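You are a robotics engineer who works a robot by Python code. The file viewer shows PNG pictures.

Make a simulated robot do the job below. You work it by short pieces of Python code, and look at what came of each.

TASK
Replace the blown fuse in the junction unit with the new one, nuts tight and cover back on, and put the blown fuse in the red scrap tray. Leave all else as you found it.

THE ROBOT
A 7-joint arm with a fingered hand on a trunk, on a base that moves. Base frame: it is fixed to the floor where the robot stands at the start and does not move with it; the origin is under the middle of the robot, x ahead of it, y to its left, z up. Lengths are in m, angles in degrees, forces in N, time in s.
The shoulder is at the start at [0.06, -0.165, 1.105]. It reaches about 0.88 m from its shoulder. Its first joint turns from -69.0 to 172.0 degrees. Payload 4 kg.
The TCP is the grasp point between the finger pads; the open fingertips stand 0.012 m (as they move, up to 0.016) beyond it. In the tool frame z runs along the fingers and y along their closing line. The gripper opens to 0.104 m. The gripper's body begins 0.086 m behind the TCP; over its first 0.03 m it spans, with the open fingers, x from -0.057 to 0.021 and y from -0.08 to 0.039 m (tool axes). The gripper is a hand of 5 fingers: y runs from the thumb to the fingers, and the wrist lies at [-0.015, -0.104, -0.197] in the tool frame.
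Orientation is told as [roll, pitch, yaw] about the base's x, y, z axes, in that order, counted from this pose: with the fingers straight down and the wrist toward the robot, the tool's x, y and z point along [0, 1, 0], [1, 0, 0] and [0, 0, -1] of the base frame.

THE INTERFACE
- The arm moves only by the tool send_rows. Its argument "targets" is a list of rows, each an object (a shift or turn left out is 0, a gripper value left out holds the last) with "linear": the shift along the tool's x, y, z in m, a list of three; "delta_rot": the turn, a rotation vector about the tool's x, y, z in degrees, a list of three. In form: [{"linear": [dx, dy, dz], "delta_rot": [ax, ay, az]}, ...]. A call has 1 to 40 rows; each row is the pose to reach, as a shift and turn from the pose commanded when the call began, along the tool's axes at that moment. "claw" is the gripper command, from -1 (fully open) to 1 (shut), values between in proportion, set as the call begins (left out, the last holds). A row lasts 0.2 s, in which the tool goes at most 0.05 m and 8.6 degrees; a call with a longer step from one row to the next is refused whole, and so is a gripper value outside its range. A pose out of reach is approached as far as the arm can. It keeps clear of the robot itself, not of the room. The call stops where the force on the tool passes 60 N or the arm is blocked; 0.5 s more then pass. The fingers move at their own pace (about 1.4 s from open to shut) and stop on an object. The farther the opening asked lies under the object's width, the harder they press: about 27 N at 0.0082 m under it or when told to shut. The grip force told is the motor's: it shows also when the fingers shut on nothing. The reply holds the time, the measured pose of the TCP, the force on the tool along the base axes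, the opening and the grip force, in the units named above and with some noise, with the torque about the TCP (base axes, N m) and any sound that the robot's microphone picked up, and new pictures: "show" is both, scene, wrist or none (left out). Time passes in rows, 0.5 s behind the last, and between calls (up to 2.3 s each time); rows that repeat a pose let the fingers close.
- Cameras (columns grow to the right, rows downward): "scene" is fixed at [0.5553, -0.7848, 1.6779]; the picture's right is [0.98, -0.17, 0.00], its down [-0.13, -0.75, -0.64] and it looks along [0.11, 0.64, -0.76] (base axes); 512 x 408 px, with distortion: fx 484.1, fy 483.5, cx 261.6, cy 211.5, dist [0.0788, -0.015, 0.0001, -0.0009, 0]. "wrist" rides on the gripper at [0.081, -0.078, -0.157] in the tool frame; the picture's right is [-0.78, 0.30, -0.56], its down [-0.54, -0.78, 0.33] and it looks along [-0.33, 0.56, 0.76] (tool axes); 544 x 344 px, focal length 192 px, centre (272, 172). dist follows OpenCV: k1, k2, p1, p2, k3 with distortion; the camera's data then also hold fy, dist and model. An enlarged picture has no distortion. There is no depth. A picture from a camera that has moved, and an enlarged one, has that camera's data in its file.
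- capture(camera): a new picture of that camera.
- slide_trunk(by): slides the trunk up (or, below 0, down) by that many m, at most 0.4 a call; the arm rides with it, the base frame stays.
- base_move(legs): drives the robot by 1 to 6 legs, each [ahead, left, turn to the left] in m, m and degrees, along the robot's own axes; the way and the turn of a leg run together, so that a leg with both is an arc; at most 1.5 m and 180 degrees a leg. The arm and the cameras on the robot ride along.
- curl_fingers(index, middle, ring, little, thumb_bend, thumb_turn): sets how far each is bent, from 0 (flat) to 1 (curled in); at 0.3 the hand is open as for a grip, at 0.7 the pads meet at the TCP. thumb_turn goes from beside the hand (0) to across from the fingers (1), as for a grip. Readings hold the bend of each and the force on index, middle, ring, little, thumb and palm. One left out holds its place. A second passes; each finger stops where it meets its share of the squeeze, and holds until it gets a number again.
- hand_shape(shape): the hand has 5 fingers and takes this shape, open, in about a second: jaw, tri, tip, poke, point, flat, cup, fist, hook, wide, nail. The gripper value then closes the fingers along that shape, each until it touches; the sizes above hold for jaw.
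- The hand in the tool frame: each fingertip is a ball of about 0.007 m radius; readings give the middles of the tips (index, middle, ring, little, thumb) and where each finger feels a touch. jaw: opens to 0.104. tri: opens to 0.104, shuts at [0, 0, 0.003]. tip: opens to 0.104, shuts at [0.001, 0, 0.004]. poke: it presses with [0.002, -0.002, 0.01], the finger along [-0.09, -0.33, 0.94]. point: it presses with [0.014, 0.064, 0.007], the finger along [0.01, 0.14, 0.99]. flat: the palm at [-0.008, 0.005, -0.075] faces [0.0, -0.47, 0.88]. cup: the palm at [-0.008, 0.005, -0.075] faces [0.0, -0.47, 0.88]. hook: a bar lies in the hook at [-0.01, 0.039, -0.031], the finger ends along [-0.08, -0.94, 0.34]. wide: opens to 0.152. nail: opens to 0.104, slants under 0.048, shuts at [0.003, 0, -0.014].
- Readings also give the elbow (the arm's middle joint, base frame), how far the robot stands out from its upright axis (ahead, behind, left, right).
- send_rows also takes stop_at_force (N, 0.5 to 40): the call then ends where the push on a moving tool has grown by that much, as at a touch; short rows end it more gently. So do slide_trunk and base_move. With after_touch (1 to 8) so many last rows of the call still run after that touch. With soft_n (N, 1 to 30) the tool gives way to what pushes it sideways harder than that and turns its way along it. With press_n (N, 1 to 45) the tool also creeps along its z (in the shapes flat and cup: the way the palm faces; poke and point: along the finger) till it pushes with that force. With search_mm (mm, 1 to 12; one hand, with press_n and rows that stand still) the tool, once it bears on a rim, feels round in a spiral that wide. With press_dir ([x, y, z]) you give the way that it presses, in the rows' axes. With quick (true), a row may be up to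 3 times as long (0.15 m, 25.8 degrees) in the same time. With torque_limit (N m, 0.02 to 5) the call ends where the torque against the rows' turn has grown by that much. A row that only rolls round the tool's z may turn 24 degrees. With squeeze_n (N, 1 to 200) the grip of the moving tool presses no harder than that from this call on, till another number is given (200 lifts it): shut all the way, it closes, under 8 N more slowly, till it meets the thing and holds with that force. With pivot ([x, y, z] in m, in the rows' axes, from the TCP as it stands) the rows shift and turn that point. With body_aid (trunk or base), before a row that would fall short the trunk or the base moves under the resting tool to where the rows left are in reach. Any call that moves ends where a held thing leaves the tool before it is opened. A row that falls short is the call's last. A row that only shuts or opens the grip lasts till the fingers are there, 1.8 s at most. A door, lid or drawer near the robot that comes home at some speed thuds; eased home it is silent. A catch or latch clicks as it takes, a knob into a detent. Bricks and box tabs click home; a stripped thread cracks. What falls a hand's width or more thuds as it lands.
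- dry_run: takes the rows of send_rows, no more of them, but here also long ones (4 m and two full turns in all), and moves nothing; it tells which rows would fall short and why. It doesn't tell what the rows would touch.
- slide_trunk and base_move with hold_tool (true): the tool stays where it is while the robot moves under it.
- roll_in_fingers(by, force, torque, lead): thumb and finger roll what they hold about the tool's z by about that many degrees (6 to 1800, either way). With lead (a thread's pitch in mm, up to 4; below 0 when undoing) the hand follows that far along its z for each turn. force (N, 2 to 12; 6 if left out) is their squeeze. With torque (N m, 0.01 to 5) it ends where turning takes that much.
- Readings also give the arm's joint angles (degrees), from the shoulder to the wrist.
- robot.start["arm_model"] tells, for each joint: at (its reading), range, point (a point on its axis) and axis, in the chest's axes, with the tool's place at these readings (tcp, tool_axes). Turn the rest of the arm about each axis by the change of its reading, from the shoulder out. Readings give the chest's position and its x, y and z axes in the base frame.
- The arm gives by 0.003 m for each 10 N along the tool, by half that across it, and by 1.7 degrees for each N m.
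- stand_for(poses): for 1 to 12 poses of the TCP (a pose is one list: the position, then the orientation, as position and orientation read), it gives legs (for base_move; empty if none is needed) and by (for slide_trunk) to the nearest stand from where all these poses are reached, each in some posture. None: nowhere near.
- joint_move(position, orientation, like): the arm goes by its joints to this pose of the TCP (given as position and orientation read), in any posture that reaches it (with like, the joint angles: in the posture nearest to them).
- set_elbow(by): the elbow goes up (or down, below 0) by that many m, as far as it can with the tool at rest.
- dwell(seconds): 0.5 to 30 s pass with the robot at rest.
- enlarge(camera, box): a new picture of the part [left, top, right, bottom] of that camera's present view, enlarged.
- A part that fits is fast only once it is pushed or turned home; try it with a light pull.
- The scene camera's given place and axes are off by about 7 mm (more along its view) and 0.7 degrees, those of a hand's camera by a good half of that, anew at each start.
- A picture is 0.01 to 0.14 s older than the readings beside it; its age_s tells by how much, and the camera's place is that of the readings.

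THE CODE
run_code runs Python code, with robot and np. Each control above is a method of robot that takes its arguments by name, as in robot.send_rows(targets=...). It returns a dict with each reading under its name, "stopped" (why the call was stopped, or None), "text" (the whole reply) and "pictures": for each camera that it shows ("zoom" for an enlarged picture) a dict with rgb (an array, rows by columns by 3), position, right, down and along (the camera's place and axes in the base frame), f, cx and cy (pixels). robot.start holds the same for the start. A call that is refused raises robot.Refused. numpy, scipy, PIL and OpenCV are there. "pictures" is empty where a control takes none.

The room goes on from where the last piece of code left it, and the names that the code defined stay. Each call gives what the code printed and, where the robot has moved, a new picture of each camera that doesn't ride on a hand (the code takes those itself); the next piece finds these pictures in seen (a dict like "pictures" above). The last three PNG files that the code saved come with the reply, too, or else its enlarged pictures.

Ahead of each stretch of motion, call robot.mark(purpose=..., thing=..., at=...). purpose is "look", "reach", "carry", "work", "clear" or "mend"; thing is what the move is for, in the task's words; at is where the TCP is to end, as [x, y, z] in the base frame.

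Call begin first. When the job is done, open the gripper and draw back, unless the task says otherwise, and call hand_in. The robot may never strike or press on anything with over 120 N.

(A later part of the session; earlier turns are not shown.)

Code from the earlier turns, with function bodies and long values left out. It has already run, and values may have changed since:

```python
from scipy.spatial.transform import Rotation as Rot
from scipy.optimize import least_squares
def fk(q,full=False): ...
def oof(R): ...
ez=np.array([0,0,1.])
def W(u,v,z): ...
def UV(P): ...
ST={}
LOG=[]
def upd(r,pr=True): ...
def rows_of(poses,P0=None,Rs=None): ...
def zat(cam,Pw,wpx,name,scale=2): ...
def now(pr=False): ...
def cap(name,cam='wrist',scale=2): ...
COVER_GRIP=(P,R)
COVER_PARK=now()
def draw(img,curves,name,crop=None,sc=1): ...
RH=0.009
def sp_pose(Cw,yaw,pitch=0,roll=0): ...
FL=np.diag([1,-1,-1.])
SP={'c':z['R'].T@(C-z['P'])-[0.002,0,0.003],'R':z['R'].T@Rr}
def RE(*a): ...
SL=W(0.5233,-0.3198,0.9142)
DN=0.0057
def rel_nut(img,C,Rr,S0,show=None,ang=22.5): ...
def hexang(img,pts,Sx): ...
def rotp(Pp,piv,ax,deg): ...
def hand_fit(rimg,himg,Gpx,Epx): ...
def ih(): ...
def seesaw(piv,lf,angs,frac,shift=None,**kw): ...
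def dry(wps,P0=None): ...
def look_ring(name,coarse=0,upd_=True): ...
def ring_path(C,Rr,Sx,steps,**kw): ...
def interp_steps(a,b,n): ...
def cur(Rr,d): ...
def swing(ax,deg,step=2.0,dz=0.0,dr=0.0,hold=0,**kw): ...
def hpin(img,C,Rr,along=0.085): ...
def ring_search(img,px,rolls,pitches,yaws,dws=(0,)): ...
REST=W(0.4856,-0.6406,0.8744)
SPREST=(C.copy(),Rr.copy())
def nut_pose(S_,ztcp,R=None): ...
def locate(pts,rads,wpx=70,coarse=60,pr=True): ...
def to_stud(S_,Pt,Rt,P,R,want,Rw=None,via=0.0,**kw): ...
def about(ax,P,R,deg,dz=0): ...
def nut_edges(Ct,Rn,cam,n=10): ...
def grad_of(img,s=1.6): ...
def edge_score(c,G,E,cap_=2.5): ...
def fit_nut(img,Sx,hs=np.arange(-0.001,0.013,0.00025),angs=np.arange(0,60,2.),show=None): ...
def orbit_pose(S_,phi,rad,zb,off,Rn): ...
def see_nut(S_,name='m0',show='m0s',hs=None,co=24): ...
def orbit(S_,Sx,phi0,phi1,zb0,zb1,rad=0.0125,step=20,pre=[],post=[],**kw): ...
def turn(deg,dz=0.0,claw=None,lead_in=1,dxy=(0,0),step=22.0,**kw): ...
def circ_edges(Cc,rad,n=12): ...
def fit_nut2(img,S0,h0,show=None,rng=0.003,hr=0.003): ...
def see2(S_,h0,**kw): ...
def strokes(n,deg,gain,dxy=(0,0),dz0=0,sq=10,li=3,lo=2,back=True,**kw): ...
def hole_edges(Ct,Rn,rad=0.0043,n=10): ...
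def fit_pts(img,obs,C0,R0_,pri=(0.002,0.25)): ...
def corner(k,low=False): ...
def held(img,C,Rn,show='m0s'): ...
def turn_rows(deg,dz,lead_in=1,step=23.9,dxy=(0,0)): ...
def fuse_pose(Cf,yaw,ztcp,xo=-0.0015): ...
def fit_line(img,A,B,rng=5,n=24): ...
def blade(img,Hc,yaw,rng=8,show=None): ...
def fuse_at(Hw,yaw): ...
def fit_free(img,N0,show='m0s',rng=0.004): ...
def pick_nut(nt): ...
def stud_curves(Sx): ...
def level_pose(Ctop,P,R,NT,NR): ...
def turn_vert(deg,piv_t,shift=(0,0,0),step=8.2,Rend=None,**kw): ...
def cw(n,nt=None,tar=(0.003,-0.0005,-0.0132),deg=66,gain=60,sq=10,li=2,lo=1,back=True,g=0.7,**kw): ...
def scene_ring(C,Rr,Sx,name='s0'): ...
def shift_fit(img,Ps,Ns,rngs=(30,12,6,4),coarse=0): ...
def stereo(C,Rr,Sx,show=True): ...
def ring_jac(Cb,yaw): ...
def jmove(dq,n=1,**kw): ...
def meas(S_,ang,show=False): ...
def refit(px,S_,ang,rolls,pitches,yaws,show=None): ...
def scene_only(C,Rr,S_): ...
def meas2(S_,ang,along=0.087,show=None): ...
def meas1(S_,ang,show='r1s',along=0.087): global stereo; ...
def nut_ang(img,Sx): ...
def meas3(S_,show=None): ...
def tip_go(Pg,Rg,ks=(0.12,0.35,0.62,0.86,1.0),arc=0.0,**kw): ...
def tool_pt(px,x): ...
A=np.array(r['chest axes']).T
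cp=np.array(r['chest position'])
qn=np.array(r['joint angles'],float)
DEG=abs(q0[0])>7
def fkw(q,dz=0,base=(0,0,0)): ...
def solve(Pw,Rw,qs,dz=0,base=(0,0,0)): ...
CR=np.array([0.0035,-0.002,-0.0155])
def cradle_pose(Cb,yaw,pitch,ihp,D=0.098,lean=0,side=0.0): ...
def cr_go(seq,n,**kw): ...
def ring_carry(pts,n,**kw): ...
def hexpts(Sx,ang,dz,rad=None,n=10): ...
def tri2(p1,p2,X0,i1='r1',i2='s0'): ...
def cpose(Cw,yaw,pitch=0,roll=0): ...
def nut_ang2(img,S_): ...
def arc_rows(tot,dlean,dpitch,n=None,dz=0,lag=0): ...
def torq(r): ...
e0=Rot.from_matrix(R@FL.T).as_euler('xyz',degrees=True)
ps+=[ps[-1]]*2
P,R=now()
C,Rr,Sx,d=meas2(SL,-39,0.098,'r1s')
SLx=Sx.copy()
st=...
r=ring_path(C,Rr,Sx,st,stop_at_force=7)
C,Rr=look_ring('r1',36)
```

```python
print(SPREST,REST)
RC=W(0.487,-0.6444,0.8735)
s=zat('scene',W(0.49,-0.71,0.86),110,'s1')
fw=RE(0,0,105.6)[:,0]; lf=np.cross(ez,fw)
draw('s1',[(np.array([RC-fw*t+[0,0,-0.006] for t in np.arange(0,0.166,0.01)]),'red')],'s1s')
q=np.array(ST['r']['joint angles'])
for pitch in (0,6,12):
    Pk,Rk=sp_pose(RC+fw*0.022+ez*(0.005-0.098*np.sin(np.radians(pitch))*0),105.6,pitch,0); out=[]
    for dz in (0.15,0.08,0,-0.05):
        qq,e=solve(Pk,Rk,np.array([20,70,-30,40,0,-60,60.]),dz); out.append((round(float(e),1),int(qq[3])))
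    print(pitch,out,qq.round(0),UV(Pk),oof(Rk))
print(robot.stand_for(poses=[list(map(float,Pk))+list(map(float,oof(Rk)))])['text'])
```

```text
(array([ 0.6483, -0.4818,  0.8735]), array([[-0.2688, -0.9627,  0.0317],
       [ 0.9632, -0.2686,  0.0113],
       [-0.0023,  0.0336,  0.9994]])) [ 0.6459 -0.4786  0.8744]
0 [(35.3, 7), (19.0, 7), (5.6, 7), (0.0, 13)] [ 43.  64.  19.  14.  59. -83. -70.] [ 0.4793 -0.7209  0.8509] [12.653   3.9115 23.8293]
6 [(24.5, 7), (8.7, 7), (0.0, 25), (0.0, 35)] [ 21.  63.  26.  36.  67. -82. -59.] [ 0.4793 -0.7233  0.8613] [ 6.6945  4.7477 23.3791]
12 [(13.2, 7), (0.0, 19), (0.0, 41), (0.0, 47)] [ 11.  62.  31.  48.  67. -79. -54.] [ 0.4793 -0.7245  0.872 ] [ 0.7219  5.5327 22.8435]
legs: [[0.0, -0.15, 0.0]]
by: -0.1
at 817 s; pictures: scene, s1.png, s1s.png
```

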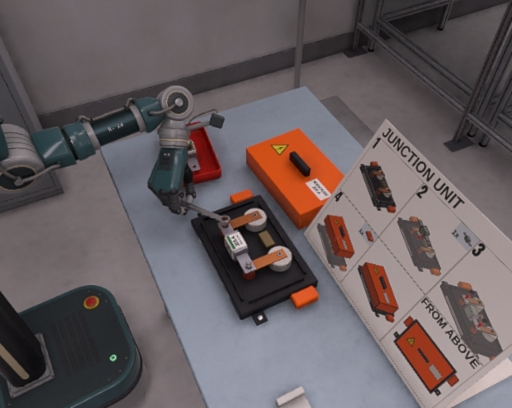

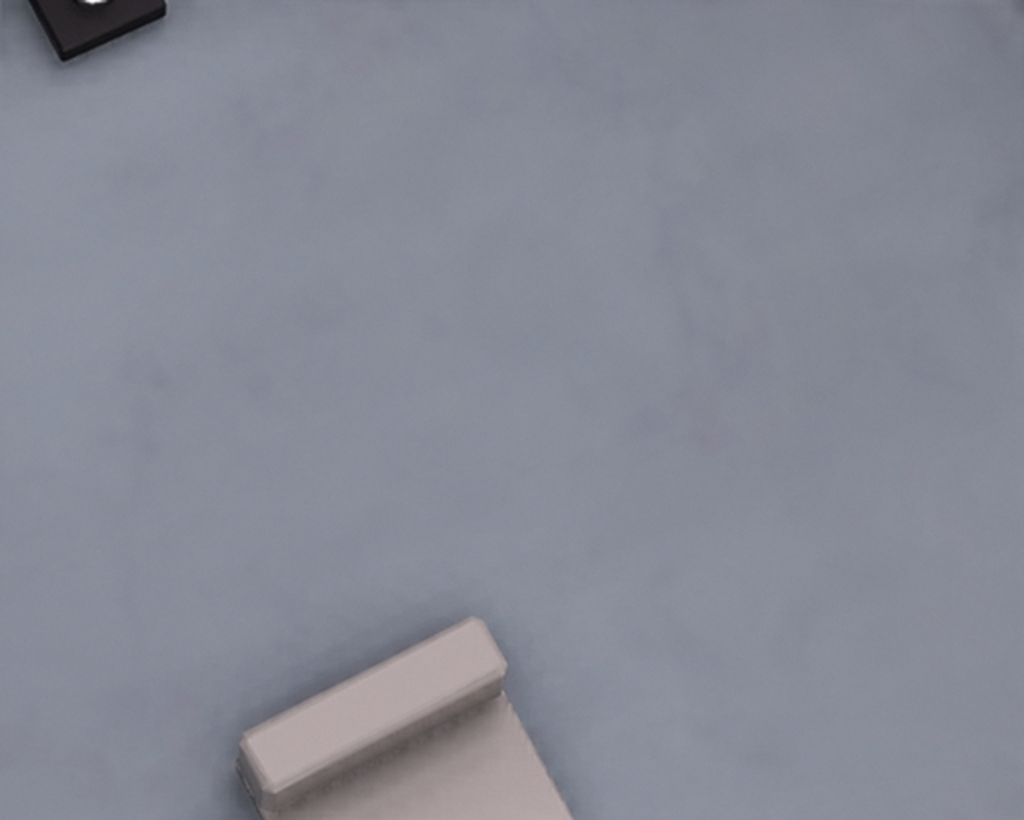

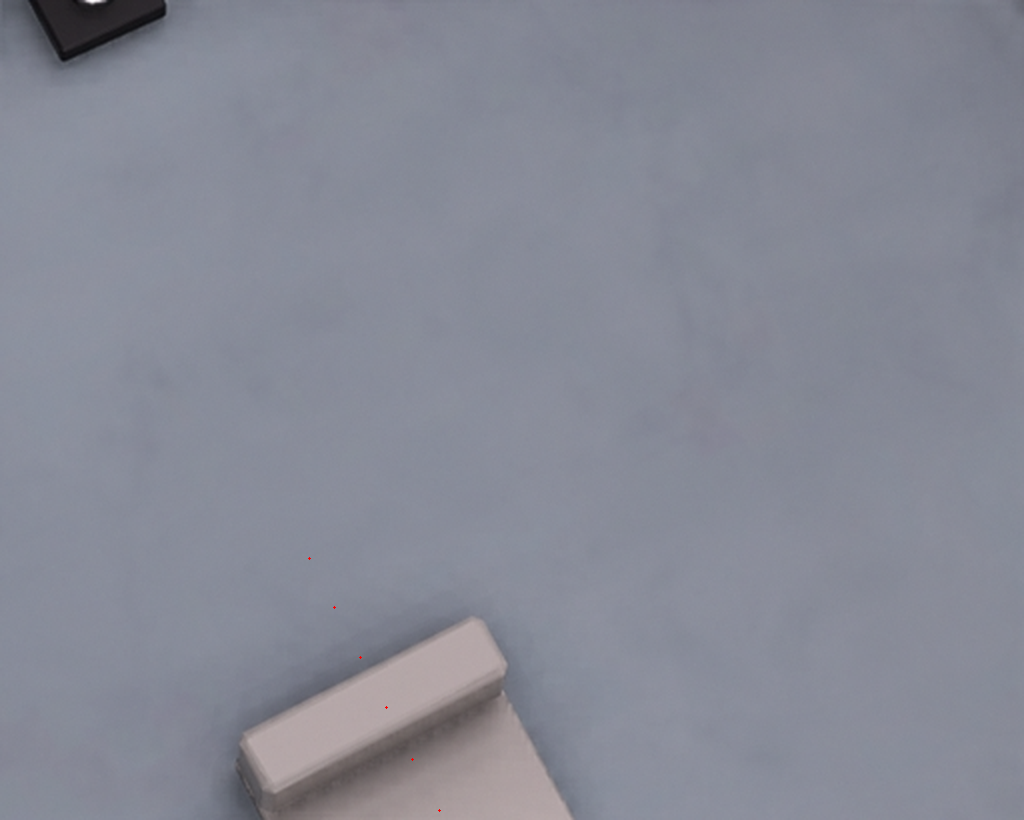

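```python
for roll in (-8,-14):
  for pitch in (2,6,12):
    Pk,Rk=sp_pose(RC+fw*0.022+ez*(0.005),105.6,pitch,roll); out=[]
    for dz in (0.15,0.08,0,-0.05):
        qq,e=solve(Pk,Rk,np.array([20,70,-30,40,0,-60,60.]),dz); out.append((round(float(e),1),int(qq[3])))
    print(roll,pitch,out,qq.round(0),UV(Pk),oof(Rk))
print(COVER_PARK,COVER_GRIP)
for nm,(Pk,Rk) in (('park',COVER_PARK),('grip',COVER_GRIP)):
    for up in (0,0.1):
        out=[]
        for dz in (0.15,0.08,0,-0.05):
            qq,e=solve(Pk+ez*up,Rk,np.array([20,70,-30,60,0,-60,60.]),dz); out.append((round(float(e),1),int(qq[3])))
        print(nm,up,out,qq.round(0))
ks=[i for i,l in enumerate(LOG) if l.get('shape')=='jaw' and l['clock']<120]
for i in ks[:30]: l=LOG[i]; print(i,l['clock'],UV(np.array(l['position'])),l['orientation'],l['gripper_width'],l['finger_force'],l['wrist_force'],l['joint angles'],l['trunk travel left (down, up)'],l['stopped'],l.get('sound'))
```

```text
-8 2 [(31.4, 7), (14.5, 7), (0.5, 10), (0.0, 29)] [ 22.  61.  33.  30.  69. -82. -67.] [ 0.4832 -0.7219  0.8537] [ 9.5252 -3.7178 23.9639]
-8 6 [(24.3, 7), (7.8, 7), (0.0, 29), (0.0, 39)] [ 15.  60.  36.  39.  69. -81. -64.] [ 0.4832 -0.7234  0.8607] [ 5.5619 -3.1275 24.2006]
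-8 12 [(13.3, 7), (0.0, 21), (0.0, 43), (0.0, 49)] [  8.  58.  40.  50.  68. -78. -60.] [ 0.4832 -0.7247  0.8713] [-0.3749 -2.2151 24.4775]
-14 2 [(32.1, 7), (14.6, 7), (0.1, 12), (0.0, 31)] [ 19.  59.  40.  32.  71. -81. -71.] [ 0.4862 -0.722   0.8535] [ 8.631  -9.648  24.2777]
-14 6 [(25.2, 7), (8.1, 7), (0.0, 30), (0.0, 40)] [ 13.  58.  43.  40.  71. -80. -68.] [ 0.4862 -0.7235  0.8605] [ 4.6273 -9.0219 24.9274]
-14 12 [(14.6, 7), (0.0, 19), (0.0, 43), (0.0, 50)] [  7.  56.  45.  50.  70. -78. -65.] [ 0.4862 -0.7248  0.8712] [-1.3516 -8.0028 25.8132]
(array([ 0.7805, -0.0201,  0.9215]), array([[-0.381 ,  0.9246,  0.001 ],
       [ 0.9246,  0.381 ,  0.0012],
       [ 0.0007,  0.0014, -1.    ]])) (array([ 0.6391, -0.2015,  0.9441]), array([[-0.2878,  0.9577, -0.0004],
       [ 0.9577,  0.2878, -0.0004],
       [-0.0003, -0.0005, -1.    ]]))
park 0 [(0.0, 61), (0.0, 71), (0.0, 79), (0.0, 82)] [ 50.  37. -36.  82.  41. -74.  21.]
park 0.1 [(0.0, 75), (0.0, 80), (0.0, 83), (0.0, 83)] [ 59.  37. -33.  84.  43. -85.  20.]
grip 0 [(0.0, 100), (0.0, 108), (0.0, 115), (0.0, 117)] [ 20.  87. -28. 117.  60. -54.  41.]
grip 0.1 [(0.0, 111), (0.0, 116), (0.0, 118), (0.0, 117)] [ 28.  86. -17. 118.  71. -70.  34.]
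0 1.8 [0.4099 0.1388 1.1141] [0.1, 0.1, 20.0] 0.1034 0.0 [0.0, -0.5, -0.7] [118.7, 2.5, -74.7, 108.1, 86.5, -106.6, 104.0] [-0.6, 0.31] None None
1 4.4 [0.4104 0.1386 1.1146] [0.1, 0.2, 20.1] 0.1034 0.0 [0.1, 0.0, -0.4] [107.8, 0.9, -88.5, 118.5, 73.5, -99.9, 115.9] [-0.735, 0.175] None None
2 8.6 [ 0.551  -0.3713  0.9845] [0.1, -0.2, 16.1] 0.0515 0.1 [-0.3, 0.2, 0.9] [92.1, 89.8, -103.4, 119.0, 58.8, -50.7, 44.8] [-0.735, 0.175] None None
3 9.9 [ 0.5556 -0.3751  0.9436] [-0.2, 0.1, 16.1] 0.0515 0.0 [-0.3, -0.4, -0.6] [87.4, 87.3, -105.9, 115.8, 53.2, -45.1, 48.6] [-0.735, 0.175] None None
4 12.4 [ 0.5572 -0.3731  0.9427] [-0.1, 0.0, 17.0] 0.008 26.9 [1.0, 2.6, 0.8] [87.3, 87.3, -105.9, 115.7, 53.6, -44.6, 47.9] [-0.738, 0.172] None None
5 14.2 [ 0.5573 -0.3742  1.022 ] [-0.1, 0.2, 16.4] 0.0073 27.3 [-0.5, -0.7, -2.2] [93.0, 89.8, -97.1, 118.5, 65.0, -56.3, 40.1] [-0.738, 0.172] None None
6 17.0 [ 0.7437 -0.2369  0.9349] [-0.2, 0.1, 22.8] 0.0074 26.9 [0.0, -0.1, -2.3] [84.1, 49.2, -99.7, 81.7, 62.5, -45.5, 43.3] [-0.738, 0.172] None None
7 18.7 [ 0.745  -0.2371  0.9206] [0.1, -0.2, 22.6] 0.0078 27.4 [-0.1, -0.7, -2.5] [82.4, 48.7, -99.4, 80.7, 61.2, -44.0, 44.2] [-0.738, 0.172] stopped in row 6: the force on the tool changed by as much as was asked; the commanded pose now lies on the row's line, as far along as the tool got None
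8 20.3 [ 0.7444 -0.2371  0.9199] [0.1, -0.1, 22.6] 0.0409 0.1 [-0.1, 0.5, -0.8] [82.3, 48.7, -99.4, 80.5, 61.4, -43.9, 44.0] [-0.738, 0.172] None None
9 23.1 [ 0.5555 -0.4751  0.9887] [0.2, 0.2, 20.9] 0.0409 0.0 [0.3, 0.2, 0.0] [84.4, 95.1, -94.3, 103.7, 81.3, -44.0, 10.9] [-0.738, 0.172] None None
10 26.2 [ 0.4884 -0.7197  0.903 ] [0.0, -0.1, 20.6] 0.0409 0.0 [-0.7, 0.3, -0.2] [78.3, 90.1, -110.6, 52.3, 148.7, -42.3, -66.4] [-0.738, 0.172] None None
11 27.5 [ 0.4857 -0.7152  0.8717] [0.0, -0.1, 20.6] 0.0409 0.1 [-0.2, 0.1, 0.9] [72.8, 87.2, -112.9, 50.2, 159.7, -39.4, -73.5] [-0.739, 0.171] None None
12 29.2 [ 0.4855 -0.7155  0.8719] [0.0, -0.1, 20.6] 0.0098 26.5 [-0.4, -0.2, 0.1] [72.8, 87.3, -112.9, 50.2, 159.6, -39.4, -73.6] [-0.739, 0.171] None None
13 32.2 [ 0.4962 -0.5006  0.9259] [0.4, -3.3, 0.9] 0.0 24.4 [-0.9, -0.6, 1.2] [70.3, 102.8, -96.7, 113.5, 46.8, -33.8, 56.2] [-0.736, 0.174] stopped in row 11: the held thing left the tool; the commanded pose is now the measured one None
14 36.1 [ 0.432  -0.5109  0.8903] [0.0, -0.3, 84.6] 0.0208 0.1 [-0.2, 0.1, 0.1] [74.6, 96.5, -103.6, 84.4, 137.7, -60.3, -99.6] [-0.736, 0.174] None None
15 37.9 [ 0.428  -0.5093  0.8671] [0.1, 0.1, 86.0] 0.0208 0.0 [-0.5, -0.1, -0.2] [72.7, 94.1, -105.7, 82.4, 139.9, -58.6, -103.6] [-0.736, 0.174] stopped in row 5: the force on the tool changed by as much as was asked; the commanded pose now lies on the row's line, as far along as the tool got None
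16 39.3 [ 0.4276 -0.5093  0.8672] [0.2, 0.1, 86.0] 0.0106 0.0 [0.2, -0.1, 0.4] [72.7, 94.2, -105.7, 82.5, 139.8, -58.6, -103.5] [-0.736, 0.174] stopped in row 2: the held thing left the tool; the commanded pose is now the measured one None
17 40.2 [ 0.4276 -0.5095  0.8671] [0.2, 0.1, 86.0] 0.0 9.7 [-0.2, 0.1, -0.1] [72.7, 94.2, -105.7, 82.5, 139.8, -58.6, -103.5] [-0.736, 0.174] None None
18 41.5 [ 0.4283 -0.5142  0.8795] [0.2, 0.1, 86.0] 0.0 10.0 [0.8, -0.2, -0.6] [73.2, 95.2, -104.2, 82.8, 138.5, -60.5, -102.2] [-0.736, 0.174] None None
19 42.7 [ 0.4252 -0.5245  0.8676] [0.1, 0.1, 86.0] 0.0 9.9 [-0.3, -0.6, 0.6] [72.1, 94.3, -105.6, 79.8, 141.1, -60.5, -106.0] [-0.736, 0.174] None None
20 44.1 [ 0.4228 -0.5258  0.868 ] [0.2, 0.1, 86.0] 0.0075 0.0 [0.2, 0.9, 0.2] [72.0, 94.2, -105.6, 79.7, 141.2, -60.5, -106.1] [-0.736, 0.174] None None
21 45.5 [ 0.4531 -0.5415  0.8657] [0.2, 0.1, 86.0] 0.0077 0.0 [0.2, -0.3, -0.4] [71.9, 89.0, -105.0, 71.2, 143.3, -63.7, -107.8] [-0.736, 0.174] None None
22 46.4 [ 0.4528 -0.5419  0.8654] [0.2, 0.1, 86.0] 0.0008 14.0 [-0.3, -0.3, 0.4] [71.9, 89.0, -105.0, 71.2, 143.2, -63.7, -107.8] [-0.736, 0.174] None None
23 47.6 [ 0.452  -0.5418  0.902 ] [0.2, 0.2, 86.0] 0.0005 14.0 [-0.9, -0.5, -0.9] [74.4, 92.1, -100.9, 74.5, 138.3, -67.3, -102.3] [-0.736, 0.174] None None
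24 50.6 [ 0.4809 -0.7205  0.8833] [5.0, 18.7, 26.5] 0.0003 14.1 [0.0, 0.5, -1.5] [67.5, 73.6, -96.6, 25.9, 132.4, -66.7, -62.0] [-0.736, 0.174] None None
25 52.4 [ 0.4786 -0.7199  0.8762] [5.0, 18.6, 26.7] 0.0003 13.3 [0.5, 0.4, -0.1] [65.9, 72.9, -95.9, 24.7, 133.3, -66.4, -62.9] [-0.736, 0.174] stopped in row 6: the force on the tool changed by as much as was asked; the commanded pose now lies on the row's line, as far along as the tool got None
26 53.7 [ 0.4852 -0.7215  0.8826] [5.0, 18.6, 26.7] 0.0321 0.2 [-0.1, 0.0, 0.8] [66.8, 71.3, -95.6, 21.7, 132.6, -68.0, -63.3] [-0.736, 0.174] None None
27 55.6 [ 0.4806 -0.7245  0.8941] [0.3, 0.1, 22.1] 0.0343 0.2 [0.1, -0.3, 0.2] [56.4, 89.2, -90.8, 49.6, 152.8, -44.3, -71.0] [-0.736, 0.174] None None
at 817 s; pictures: none, as the robot has not moved
```

```python
from scipy.interpolate import PchipInterpolator
def carry_ps(pts,n):
    P,R=now(); C0=P+R@SP['c']; e=Rot.from_matrix(R@SP['R']).as_euler('xyz',degrees=True)
    X=np.array([np.r_[C0,e]]+[np.r_[p[0],p[1:]] for p in pts]); s=np.r_[0,np.cumsum(np.linalg.norm(np.diff(X[:,:3],axis=0),axis=1)+0.002*np.abs(np.diff(X[:,3:],axis=0)).max(1))]; s/=s[-1]
    f=PchipInterpolator(s,X); ps=[]
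    for i in range(1,n+1):
        k=0.5-0.5*np.cos(np.pi*i/n); x=f(k); ps.append(sp_pose(x[:3],x[5],x[4],x[3]))
    return ps
ps=carry_ps([(W(0.524,-0.322,0.938),-9,-3,-35),(W(0.512,-0.42,0.95),-12,-1,25),(W(0.492,-0.555,0.935),-12,1,85)],26)
rows=rows_of(ps); print(robot.dry_run(targets=rows)['text'].split('\n')[0])
print(max(np.linalg.norm(Rot.from_matrix(a[1].T@b[1]).as_rotvec(degrees=True)) for a,b in zip(ps,ps[1:])), [UV(p[0]).round(3).tolist() for p in ps[::4]])
```

```text
every row is in reach
8.400068119053199 [[0.472, -0.239, 0.891], [0.457, -0.255, 0.908], [0.429, -0.326, 0.916], [0.415, -0.441, 0.92], [0.426, -0.544, 0.918], [0.444, -0.615, 0.913], [0.455, -0.646, 0.909]]
at 817 s; pictures: scene
```

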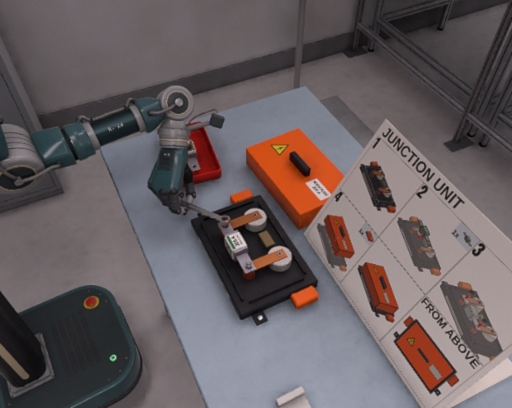

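```python
ps=carry_ps([(W(0.524,-0.322,0.938),-9,-3,-35),(W(0.512,-0.42,0.95),-12,-1,25),(W(0.492,-0.555,0.935),-12,1,85)],28)
robot.mark(purpose='carry',thing='spanner back to its rest',at=[float(x) for x in sp_pose(RC+fw*0.022,105.6,6,-10)[0]])
r=upd(robot.send_rows(targets=rows_of(ps))); print(r['finger forces'],r['joint angles'],r['trunk travel left (down, up)'])
z=cap('w0')
C,Rr=look_ring('r1',36); ih(); print(SP['c'])
```

```text
t 823.1 P [0.6196, -0.4936, 0.9095] uv [ 0.4562 -0.6477  0.9095] o [9.3, -8.1, 3.6] F [-0.7, 0.3, -1.9] T [0.01, 0.0, 0.01] w 0.0001 ff 9.1 stop None
    ["joints allow a turn about the tool's z of: [160.0, -40.0]"]
[0.1, 0.3, 0.0, 0.0, 0.1, 0.1] [-24.4, 77.5, -21.4, 62.8, 8.9, 18.9, 86.9] [-0.892, 0.018]
fit 0.08 ring uv [ 0.4957 -0.5551  0.934 ] rpy(handle frame) [-11.4   2.8  83.3] tool [ 0.0998  0.0206 -0.005 ]
in-hand rpy [-5.1 13.5 -9.9]
[ 0.0998  0.0206 -0.005 ]
at 823 s; pictures: scene, w0.png, r1.png
```

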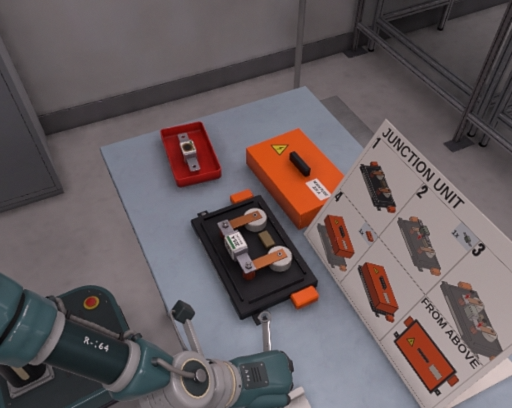

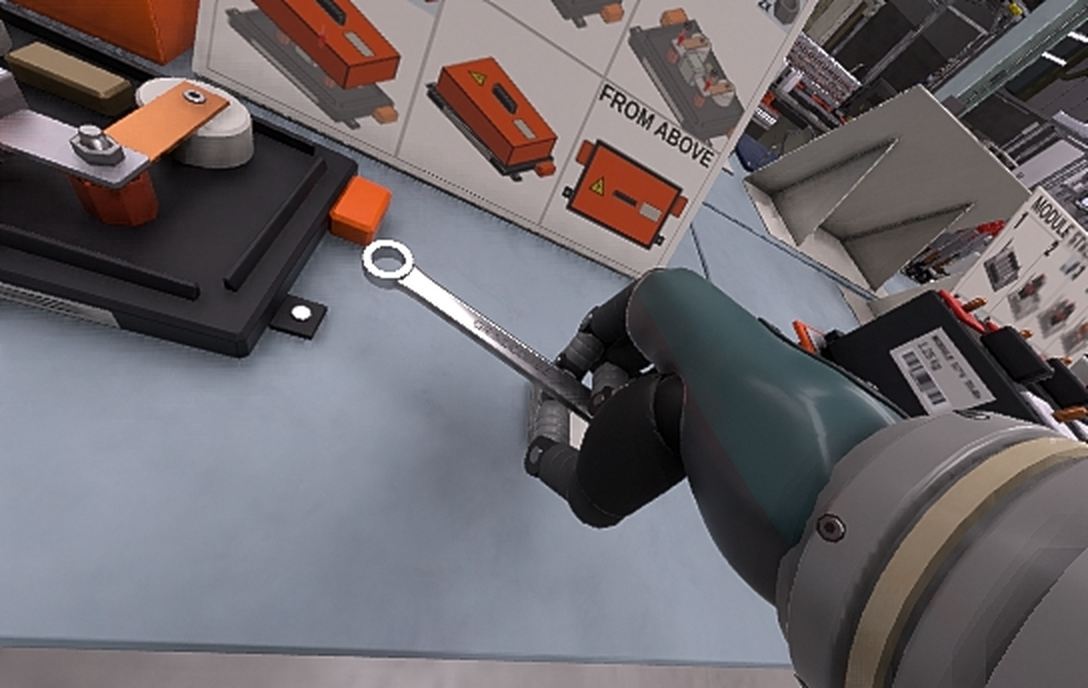

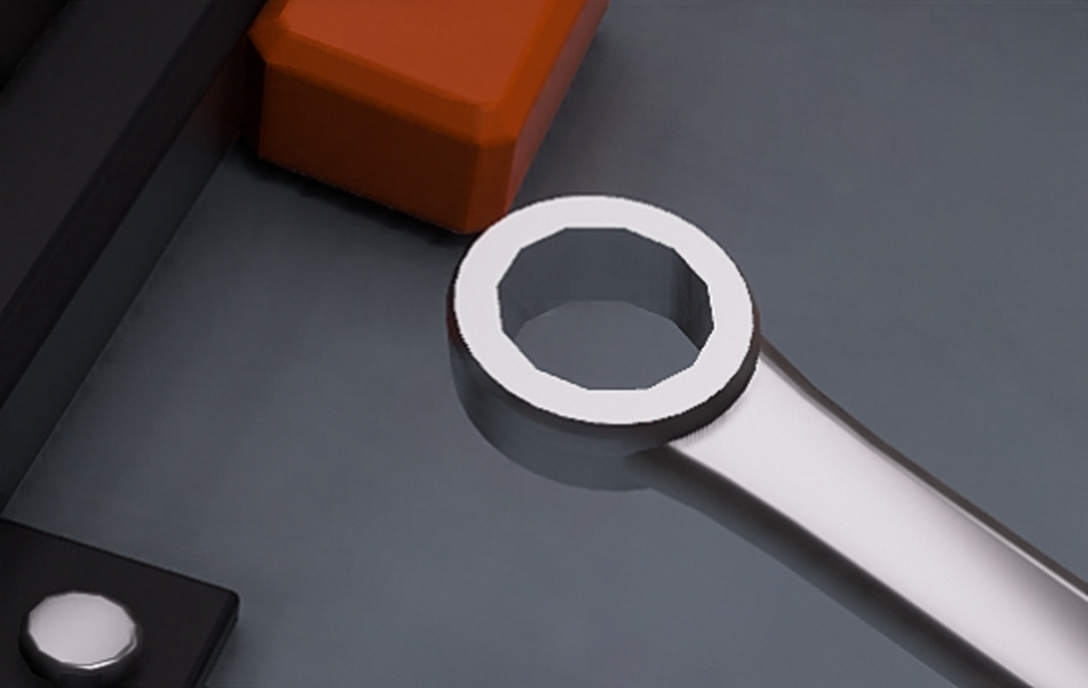

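```python
print(ST['r']['elbow'])
r=upd(robot.slide_trunk(by=-0.19,hold_tool=True)); print(r['joint angles'],r['elbow'],r['trunk travel left (down, up)'],r['finger forces'])
C,Rr=look_ring('r1',36); ih(); print(SP['c'])
def rest_pose(s,pitch,roll,up=0.0):
    # handle's underside touches the first bar (station 0.0205+s) when up=0
    Rs=RE(roll,pitch,105.6); B=RC-fw*0.0205; B[2]=0.8675+up+0.006*abs(np.sin(np.radians(roll)))
    return B+Rs@[0.0205+s,0,0.007]
ps=carry_ps([(rest_pose(0.024,6,-9,0.028)+fw*0.012,-10,5,100),(rest_pose(0.024,6,-9,0.010),-9,6,105.6)],12)
print(robot.dry_run(targets=rows_of(ps))['text'][:400]); print([UV(p[0]).round(3).tolist() for p in ps[::2]],UV(ps[-1][0]),oof(ps[-1][1]))
```

```text
[0.2754, -0.4768, 1.3147]
t 824.4 P [0.6214, -0.4933, 0.9102] uv [ 0.458  -0.6479  0.9102] o [9.9, -8.1, 3.4] F [-0.4, -0.6, 0.0] T [0.0, -0.01, 0.02] w 0.0001 ff 9.0 stop None
    ['out of reach, approached as far as the arm can: row 1']
[-43.3, 83.7, -6.9, 68.1, 21.0, 18.9, 81.3] [0.2798, -0.4823, 1.3213] [-0.857, 0.053] [0.1, 0.2, 0.0, 0.0, 0.1, 0.0]
fit 0.08 ring uv [ 0.4949 -0.5567  0.934 ] rpy(handle frame) [-11.5   2.5  83.3] tool [ 0.0997  0.0207 -0.0048]
in-hand rpy [-5.  13.6 -9.8]
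[ 0.0997  0.0207 -0.0048]
would fall short: row 8, 9, 10, 11, 12 (row 8: the arm is stretched; short by 0.005 m and 1.0 degrees; the last pose is in reach with the trunk moved by -0.1 m; with body_aid the robot looks for a place from which the rows are in reach)
fingertips at the last pose, as now bent (base frame): [[0.667, -0.553, 0.878], [0.667, -0.573, 0.921], [0.673, -0.589, 0.925], [0.677, -0.601, 0.928], [0.659, -0.
[[0.456, -0.649, 0.909], [0.459, -0.662, 0.905], [0.464, -0.681, 0.897], [0.471, -0.7, 0.885], [0.478, -0.713, 0.872], [0.483, -0.719, 0.863]] [ 0.4835 -0.7201  0.8623] [ 6.8025 -5.164  25.7787]
at 824 s; pictures: scene, r1.png
```

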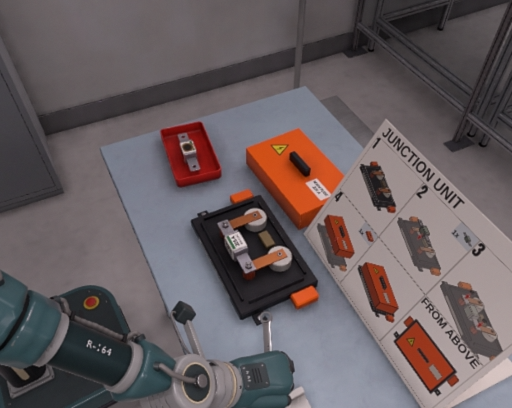

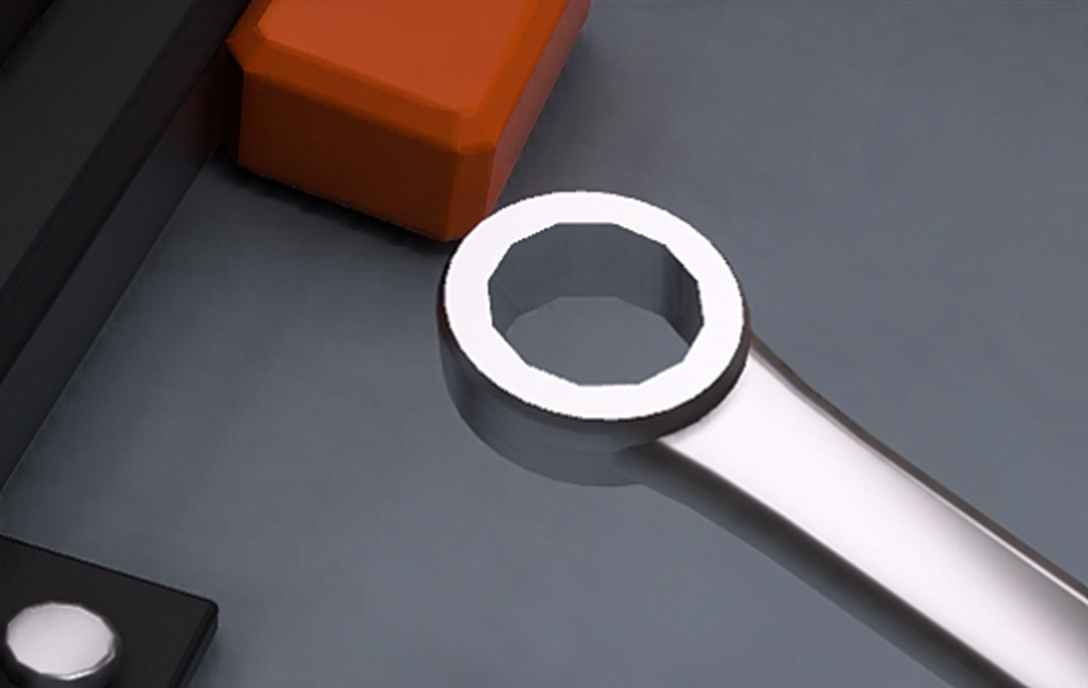

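```python
P,R=now(); q0=np.array(ST['r']['joint angles']); dz0=ST['r']['chest position'][2]-cp[2]; print(dz0,cp)
def track(q,dzs):
    for dz in dzs:
        def res(qq):
            p,Rq=fkw(qq,dz); return np.r_[(p-P)*1e3,Rot.from_matrix(Rq@R.T).as_rotvec(degrees=True)*2,0.01*(qq-q)]
        q=least_squares(res,q).x; print(round(dz,3),q.round(0))
    return q
track(q0,np.arange(dz0,-0.06,-0.02))
```

```text
0.11670000000000003 [ 0.0699 -0.0277  1.2476]
0.117 [ -64.  145.  -69.  140. -105.   36.  172.]
0.097 [ -63.  145.  -69.  137. -106.   33.  174.]
0.077 [ -63.  145.  -70.  134. -106.   31.  176.]
0.057 [ -63.  146.  -70.  131. -106.   29.  179.]
0.037 [ -62.  147.  -71.  129. -107.   26.  181.]
0.017 [ -62.  148.  -71.  127. -107.   24.  183.]
-0.003 [ -61.  149.  -72.  125. -107.   21.  185.]
-0.023 [ -60.  150.  -72.  123. -107.   19.  187.]
-0.043 [ -59.  151.  -73.  122. -107.   17.  188.]
at 824 s; pictures: none, as the robot has not moved
```

```python
am=robot.start['arm_model']; print(type(am), am.keys() if isinstance(am,dict) else len(am), DEG)
js=am['joints'] if isinstance(am,dict) and 'joints' in am else am
q0=np.array([j['at'] for j in js],float)
if not DEG: q0=np.radians(q0)
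qn=np.array(ST['r']['joint angles']); print(fkw(qn,dz0)[0],P)
track(qn,np.arange(dz0,-0.06,-0.02))
def elbow(q,dz):
    pts=fk(q if DEG else np.radians(q),True)[2]; return cp+[0,0,dz]+pts@A.T
print(elbow(qn,dz0))
```

```text
<class 'dict'> dict_keys(['at', 'range', 'point', 'axis', 'slides', 'tcp', 'tool_axes']) False
Traceback (most recent call last):
  File "code295", line 3, in <module>
    q0=np.array([j['at'] for j in js],float)
                 ~^^^^^^
TypeError: string indices must be integers, not 'str'
at 824 s; pictures: none, as the robot has not moved
```

```python
print(am['at'],am['slides'])
q0=np.radians(np.array(am['at'],float))
qn=np.array(ST['r']['joint angles']); print(fkw(qn,dz0)[0],P)
track(qn,np.arange(dz0,-0.06,-0.02))
def elbow(q,dz):
    pts=fk(q if DEG else np.radians(q),True)[2]; return cp+[0,0,dz]+pts@A.T
print(elbow(qn,dz0))
```

```text
[118.77, 2.46, -74.71, 108.14, 86.53, -106.63, 104.07] [False, False, False, False, False, False, False]
[ 0.62   -0.494   0.9121] [ 0.6194 -0.4937  0.9094]
0.117 [-41.  83.  -9.  68.  20.  19.  82.]
0.097 [-63.  83.  16.  71.  12.  18.  90.]
0.077 [-78.  81.  34.  74.   0.  17. 100.]
0.057 [-88.  80.  47.  77.  -9.  17. 108.]
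0.037 [-97.  78.  57.  79. -16.  17. 116.]
0.017 [-103.   76.   66.   81.  -22.   18.  123.]
-0.003 [-109.   75.   73.   83.  -27.   19.  128.]
-0.023 [-113.   73.   79.   84.  -31.   20.  133.]
-0.043 [-117.   72.   84.   86.  -34.   21.  137.]
[[ 0.156  -0.0969  1.364 ]
 [ 0.1797 -0.1628  1.3638]
 [ 0.2069 -0.2608  1.3554]
 [ 0.2822 -0.4847  1.3203]
 [ 0.3497 -0.5189  1.2485]
 [ 0.4921 -0.55    1.0868]
 [ 0.5306 -0.5402  1.0488]]
at 824 s; pictures: none, as the robot has not moved
```

```python
def fam(q,dz,q1s,P,R):
    for q1 in q1s:
        def res(qq):
            p,Rq=fkw(qq,dz); return np.r_[(p-P)*1e3,Rot.from_matrix(Rq@R.T).as_rotvec(degrees=True)*2,0.01*(qq-q),qq[0]-q1]
        s=least_squares(res,q); q=s.x; print(q.round(0),elbow(q,dz)[3].round(3),round(float(np.linalg.norm(s.fun[:6])),1))
    return q
qa=fam(qn,dz0,[-40,-30,-20,-10,0,10,20,30,45,60],P,R)
print()
qb=fam(qn,dz0,[-30,-20,-10,0,10],P,R)
track(qb,np.arange(dz0,-0.06,-0.03))
```

```text
[-40.  84. -11.  68.  24.  19.  79.] [ 0.285 -0.484  1.32 ] 0.0
[-30.  87. -25.  68.  34.  20.  72.] [ 0.296 -0.481  1.329] 0.0
[-20.  87. -37.  68.  38.  21.  70.] [ 0.3   -0.48   1.332] 0.0
[-10.  88. -48.  68.  40.  21.  68.] [ 0.303 -0.479  1.334] 0.0
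[ -0.  88. -58.  68.  42.  22.  68.] [ 0.305 -0.478  1.335] 0.0
[ 10.  88. -69.  68.  43.  22.  67.] [ 0.306 -0.478  1.336] 0.0
[ 20.  88. -79.  68.  44.  22.  66.] [ 0.307 -0.477  1.337] 0.0
[ 30.  88. -90.  68.  45.  22.  66.] [ 0.309 -0.477  1.337] 0.0
[  45.   88. -105.   68.   47.   23.   65.] [ 0.31  -0.476  1.338] 0.0
[  60.   88. -121.   68.   48.   23.   64.] [ 0.313 -0.475  1.34 ] 0.0

[-30.  87. -25.  68.  34.  20.  72.] [ 0.296 -0.481  1.329] 0.0
[-20.  87. -37.  68.  38.  21.  70.] [ 0.3   -0.48   1.332] 0.0
[-10.  88. -48.  68.  40.  21.  68.] [ 0.303 -0.479  1.334] 0.0
[ -0.  88. -58.  68.  42.  22.  68.] [ 0.305 -0.478  1.335] 0.0
[ 10.  88. -69.  68.  43.  22.  67.] [ 0.306 -0.478  1.336] 0.0
0.117 [ 10.  88. -69.  68.  43.  22.  67.]
0.087 [ 10.  93. -69.  73.  44.  21.  68.]
0.057 [ 10.  98. -68.  77.  43.  21.  70.]
0.027 [  9. 102. -67.  80.  42.  21.  73.]
-0.003 [  8. 106. -65.  83.  41.  21.  76.]
-0.033 [  6. 111. -64.  85.  41.  22.  79.]
at 824 s; pictures: none, as the robot has not moved
```

```python
ps=carry_ps([(rest_pose(0.024,6,-10,0.036)+fw*0.018,-10,6,102)],9)
print(robot.dry_run(targets=rows_of(ps))['text'].split('\n')[0]); print(UV(ps[-1][0]),solve(ps[-1][0],ps[-1][1],qn,dz0))
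```

```text
every row is in reach
[ 0.4778 -0.7018  0.8884] (array([ 26.991 ,  62.1877, -48.4851,  11.5705, -26.8978,  59.6237,  89.6918]), np.float64(0.2215499273484579))
at 824 s; pictures: scene
```

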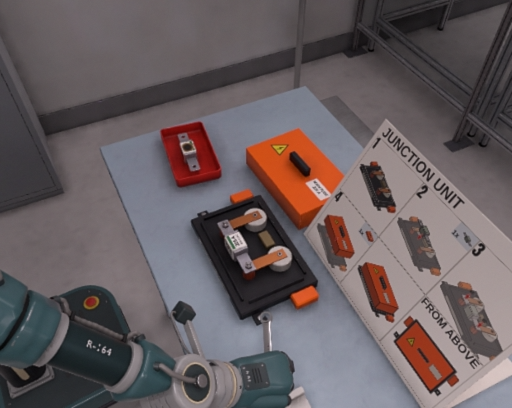

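```python
ps=carry_ps([(rest_pose(0.024,6,-10,0.045)+fw*0.026,-10,6,99)],8)
print(UV(ps[-1][0]),solve(ps[-1][0],ps[-1][1],qn,dz0))
r=upd(robot.send_rows(targets=rows_of(ps))); print(r['joint angles'],r['elbow'],r['trunk travel left (down, up)'],r['finger forces'])
P,R=now(); track(np.array(r['joint angles']),np.arange(r['chest position'][2]-cp[2],-0.06,-0.03))
C,Rr=look_ring('r1',36); ih(); print(SP['c']); z=cap('w0')
```

```text
[ 0.4727 -0.6932  0.8974] (array([  7.8759,  70.6149, -35.9942,  34.5207, -24.6284,  46.6734,  96.8784]), np.float64(0.0008667098764828404))
t 826.3 P [0.6504, -0.534, 0.8981] uv [ 0.4744 -0.6951  0.8981] o [6.6, -6.2, 19.6] F [0.0, 0.8, -0.7] T [-0.04, 0.01, 0.03] w 0.0001 ff 9.2 stop None
    ['touch: [-, [-0.0111, 0.0076, -0.0288], -, -, -]', "joints allow a turn about the tool's z of: [30.0, -10.0]"]
[7.4, 71.4, -36.8, 35.6, -23.0, 46.2, 96.3] [0.3185, -0.4428, 1.2476] [-0.857, 0.053] [0.1, 0.3, 0.0, 0.1, 0.0, 0.0]
0.117 [  9.  70. -38.  33. -24.  47.  97.]
0.087 [  3.  77. -36.  42. -20.  44.  99.]
0.057 [ -2.  82. -36.  48. -14.  42.  99.]
0.027 [ -5.  88. -38.  53.  -6.  41.  98.]
-0.003 [ -5.  94. -42.  56.   1.  41.  96.]
-0.033 [ -4.  99. -46.  59.   5.  42.  96.]
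fit 0.15 ring uv [ 0.4871 -0.5957  0.9158] rpy(handle frame) [-9.4  6.1 98.7] tool [ 0.0996  0.0211 -0.0047]
in-hand rpy [ -4.6  13.7 -10.1]
[ 0.0996  0.0211 -0.0047]
at 826 s; pictures: scene, r1.png, w0.png
```

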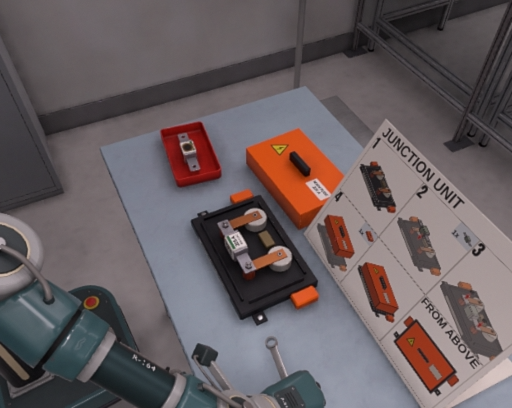

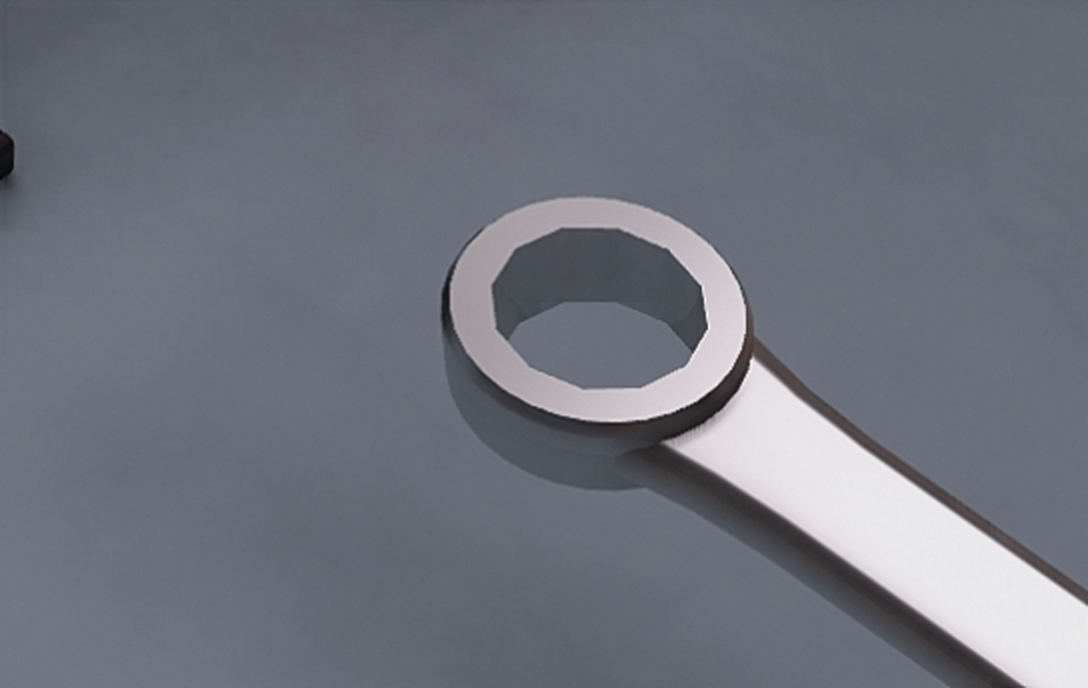

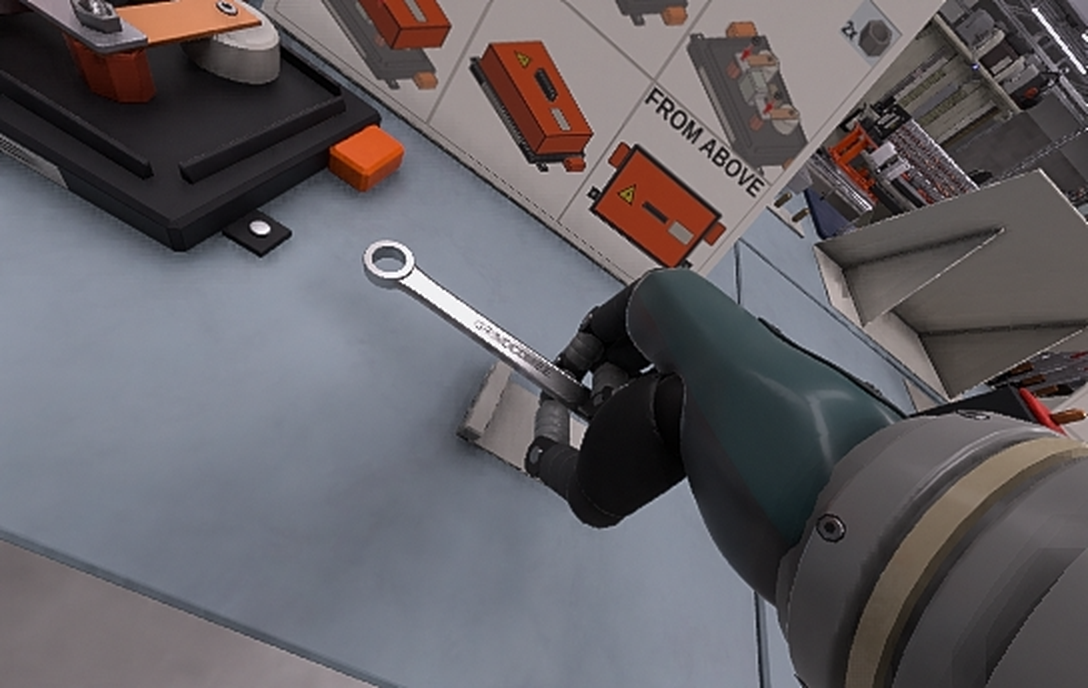

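```python
r=upd(robot.slide_trunk(by=-0.15,hold_tool=True)); print(r['joint angles'],r['elbow'],r['trunk travel left (down, up)'],r['finger forces'])
C,Rr=look_ring('r1',36); ih(); print(SP['c'])
ps=carry_ps([(rest_pose(0.024,6,-9,0.024)+fw*0.004,-9,6,104),(rest_pose(0.024,6,-8,0.008),-8,6,105)],9)
t=robot.dry_run(targets=rows_of(ps))['text'].split('\n')[0]; print(t)
if t.startswith('every'):
    r=upd(robot.send_rows(targets=rows_of(ps),stop_at_force=2.5)); print(r['joint angles'],r['finger forces'])
    C,Rr=look_ring('r1',36); ih(); print(SP['c']); z=cap('w0'); P,R=now(); zat('wrist',P+R@[0.02,0,-0.01],170,'w1')
```

```text
t 829.2 P [0.6496, -0.5333, 0.8992] uv [ 0.4738 -0.6942  0.8992] o [6.5, -6.0, 19.4] F [0.2, 0.8, -1.1] T [0.0, 0.0, 0.02] w 0.0001 ff 9.2 stop None
    ['touch: [-, [-0.011, 0.008, -0.0292], -, -, -]']
[-8.9, 101.1, -43.9, 60.6, 11.0, 41.5, 93.1] [0.3157, -0.4662, 1.2623] [-0.707, 0.203] [0.0, 0.5, 0.1, 0.1, 0.1, 0.0]
fit 0.16 ring uv [ 0.487  -0.5956  0.9176] rpy(handle frame) [-9.1  6.2 98.6] tool [ 0.0995  0.0211 -0.0047]
in-hand rpy [ -4.4  13.8 -10.3]
[ 0.0995  0.0211 -0.0047]
every row is in reach
t 832.4 P [0.6667, -0.5548, 0.8603] uv [ 0.4842 -0.7196  0.8603] o [7.0, -5.1, 26.0] F [-0.5, -0.8, -1.1] T [0.0, -0.01, 0.04] w 0.0001 ff 8.9 stop None
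    ['touch: [-, [-0.011, 0.0084, -0.0293], -, -, -]', "joints allow a turn about the tool's z of: [90.0, 0.0]"]
[8.9, 78.5, -20.6, 36.2, -43.3, 61.6, 107.1] [0.1, 0.3, 0.0, 0.1, 0.1, 0.1]
fit 0.18 ring uv [ 0.4867 -0.6177  0.8801] rpy(handle frame) [ -8.    5.7 104.8] tool [ 0.0996  0.0212 -0.005 ]
in-hand rpy [ -4.4  13.6 -10.6]
[ 0.0996  0.0212 -0.005 ]
at 832 s; pictures: scene, r1.png, w0.png, w1.png
```

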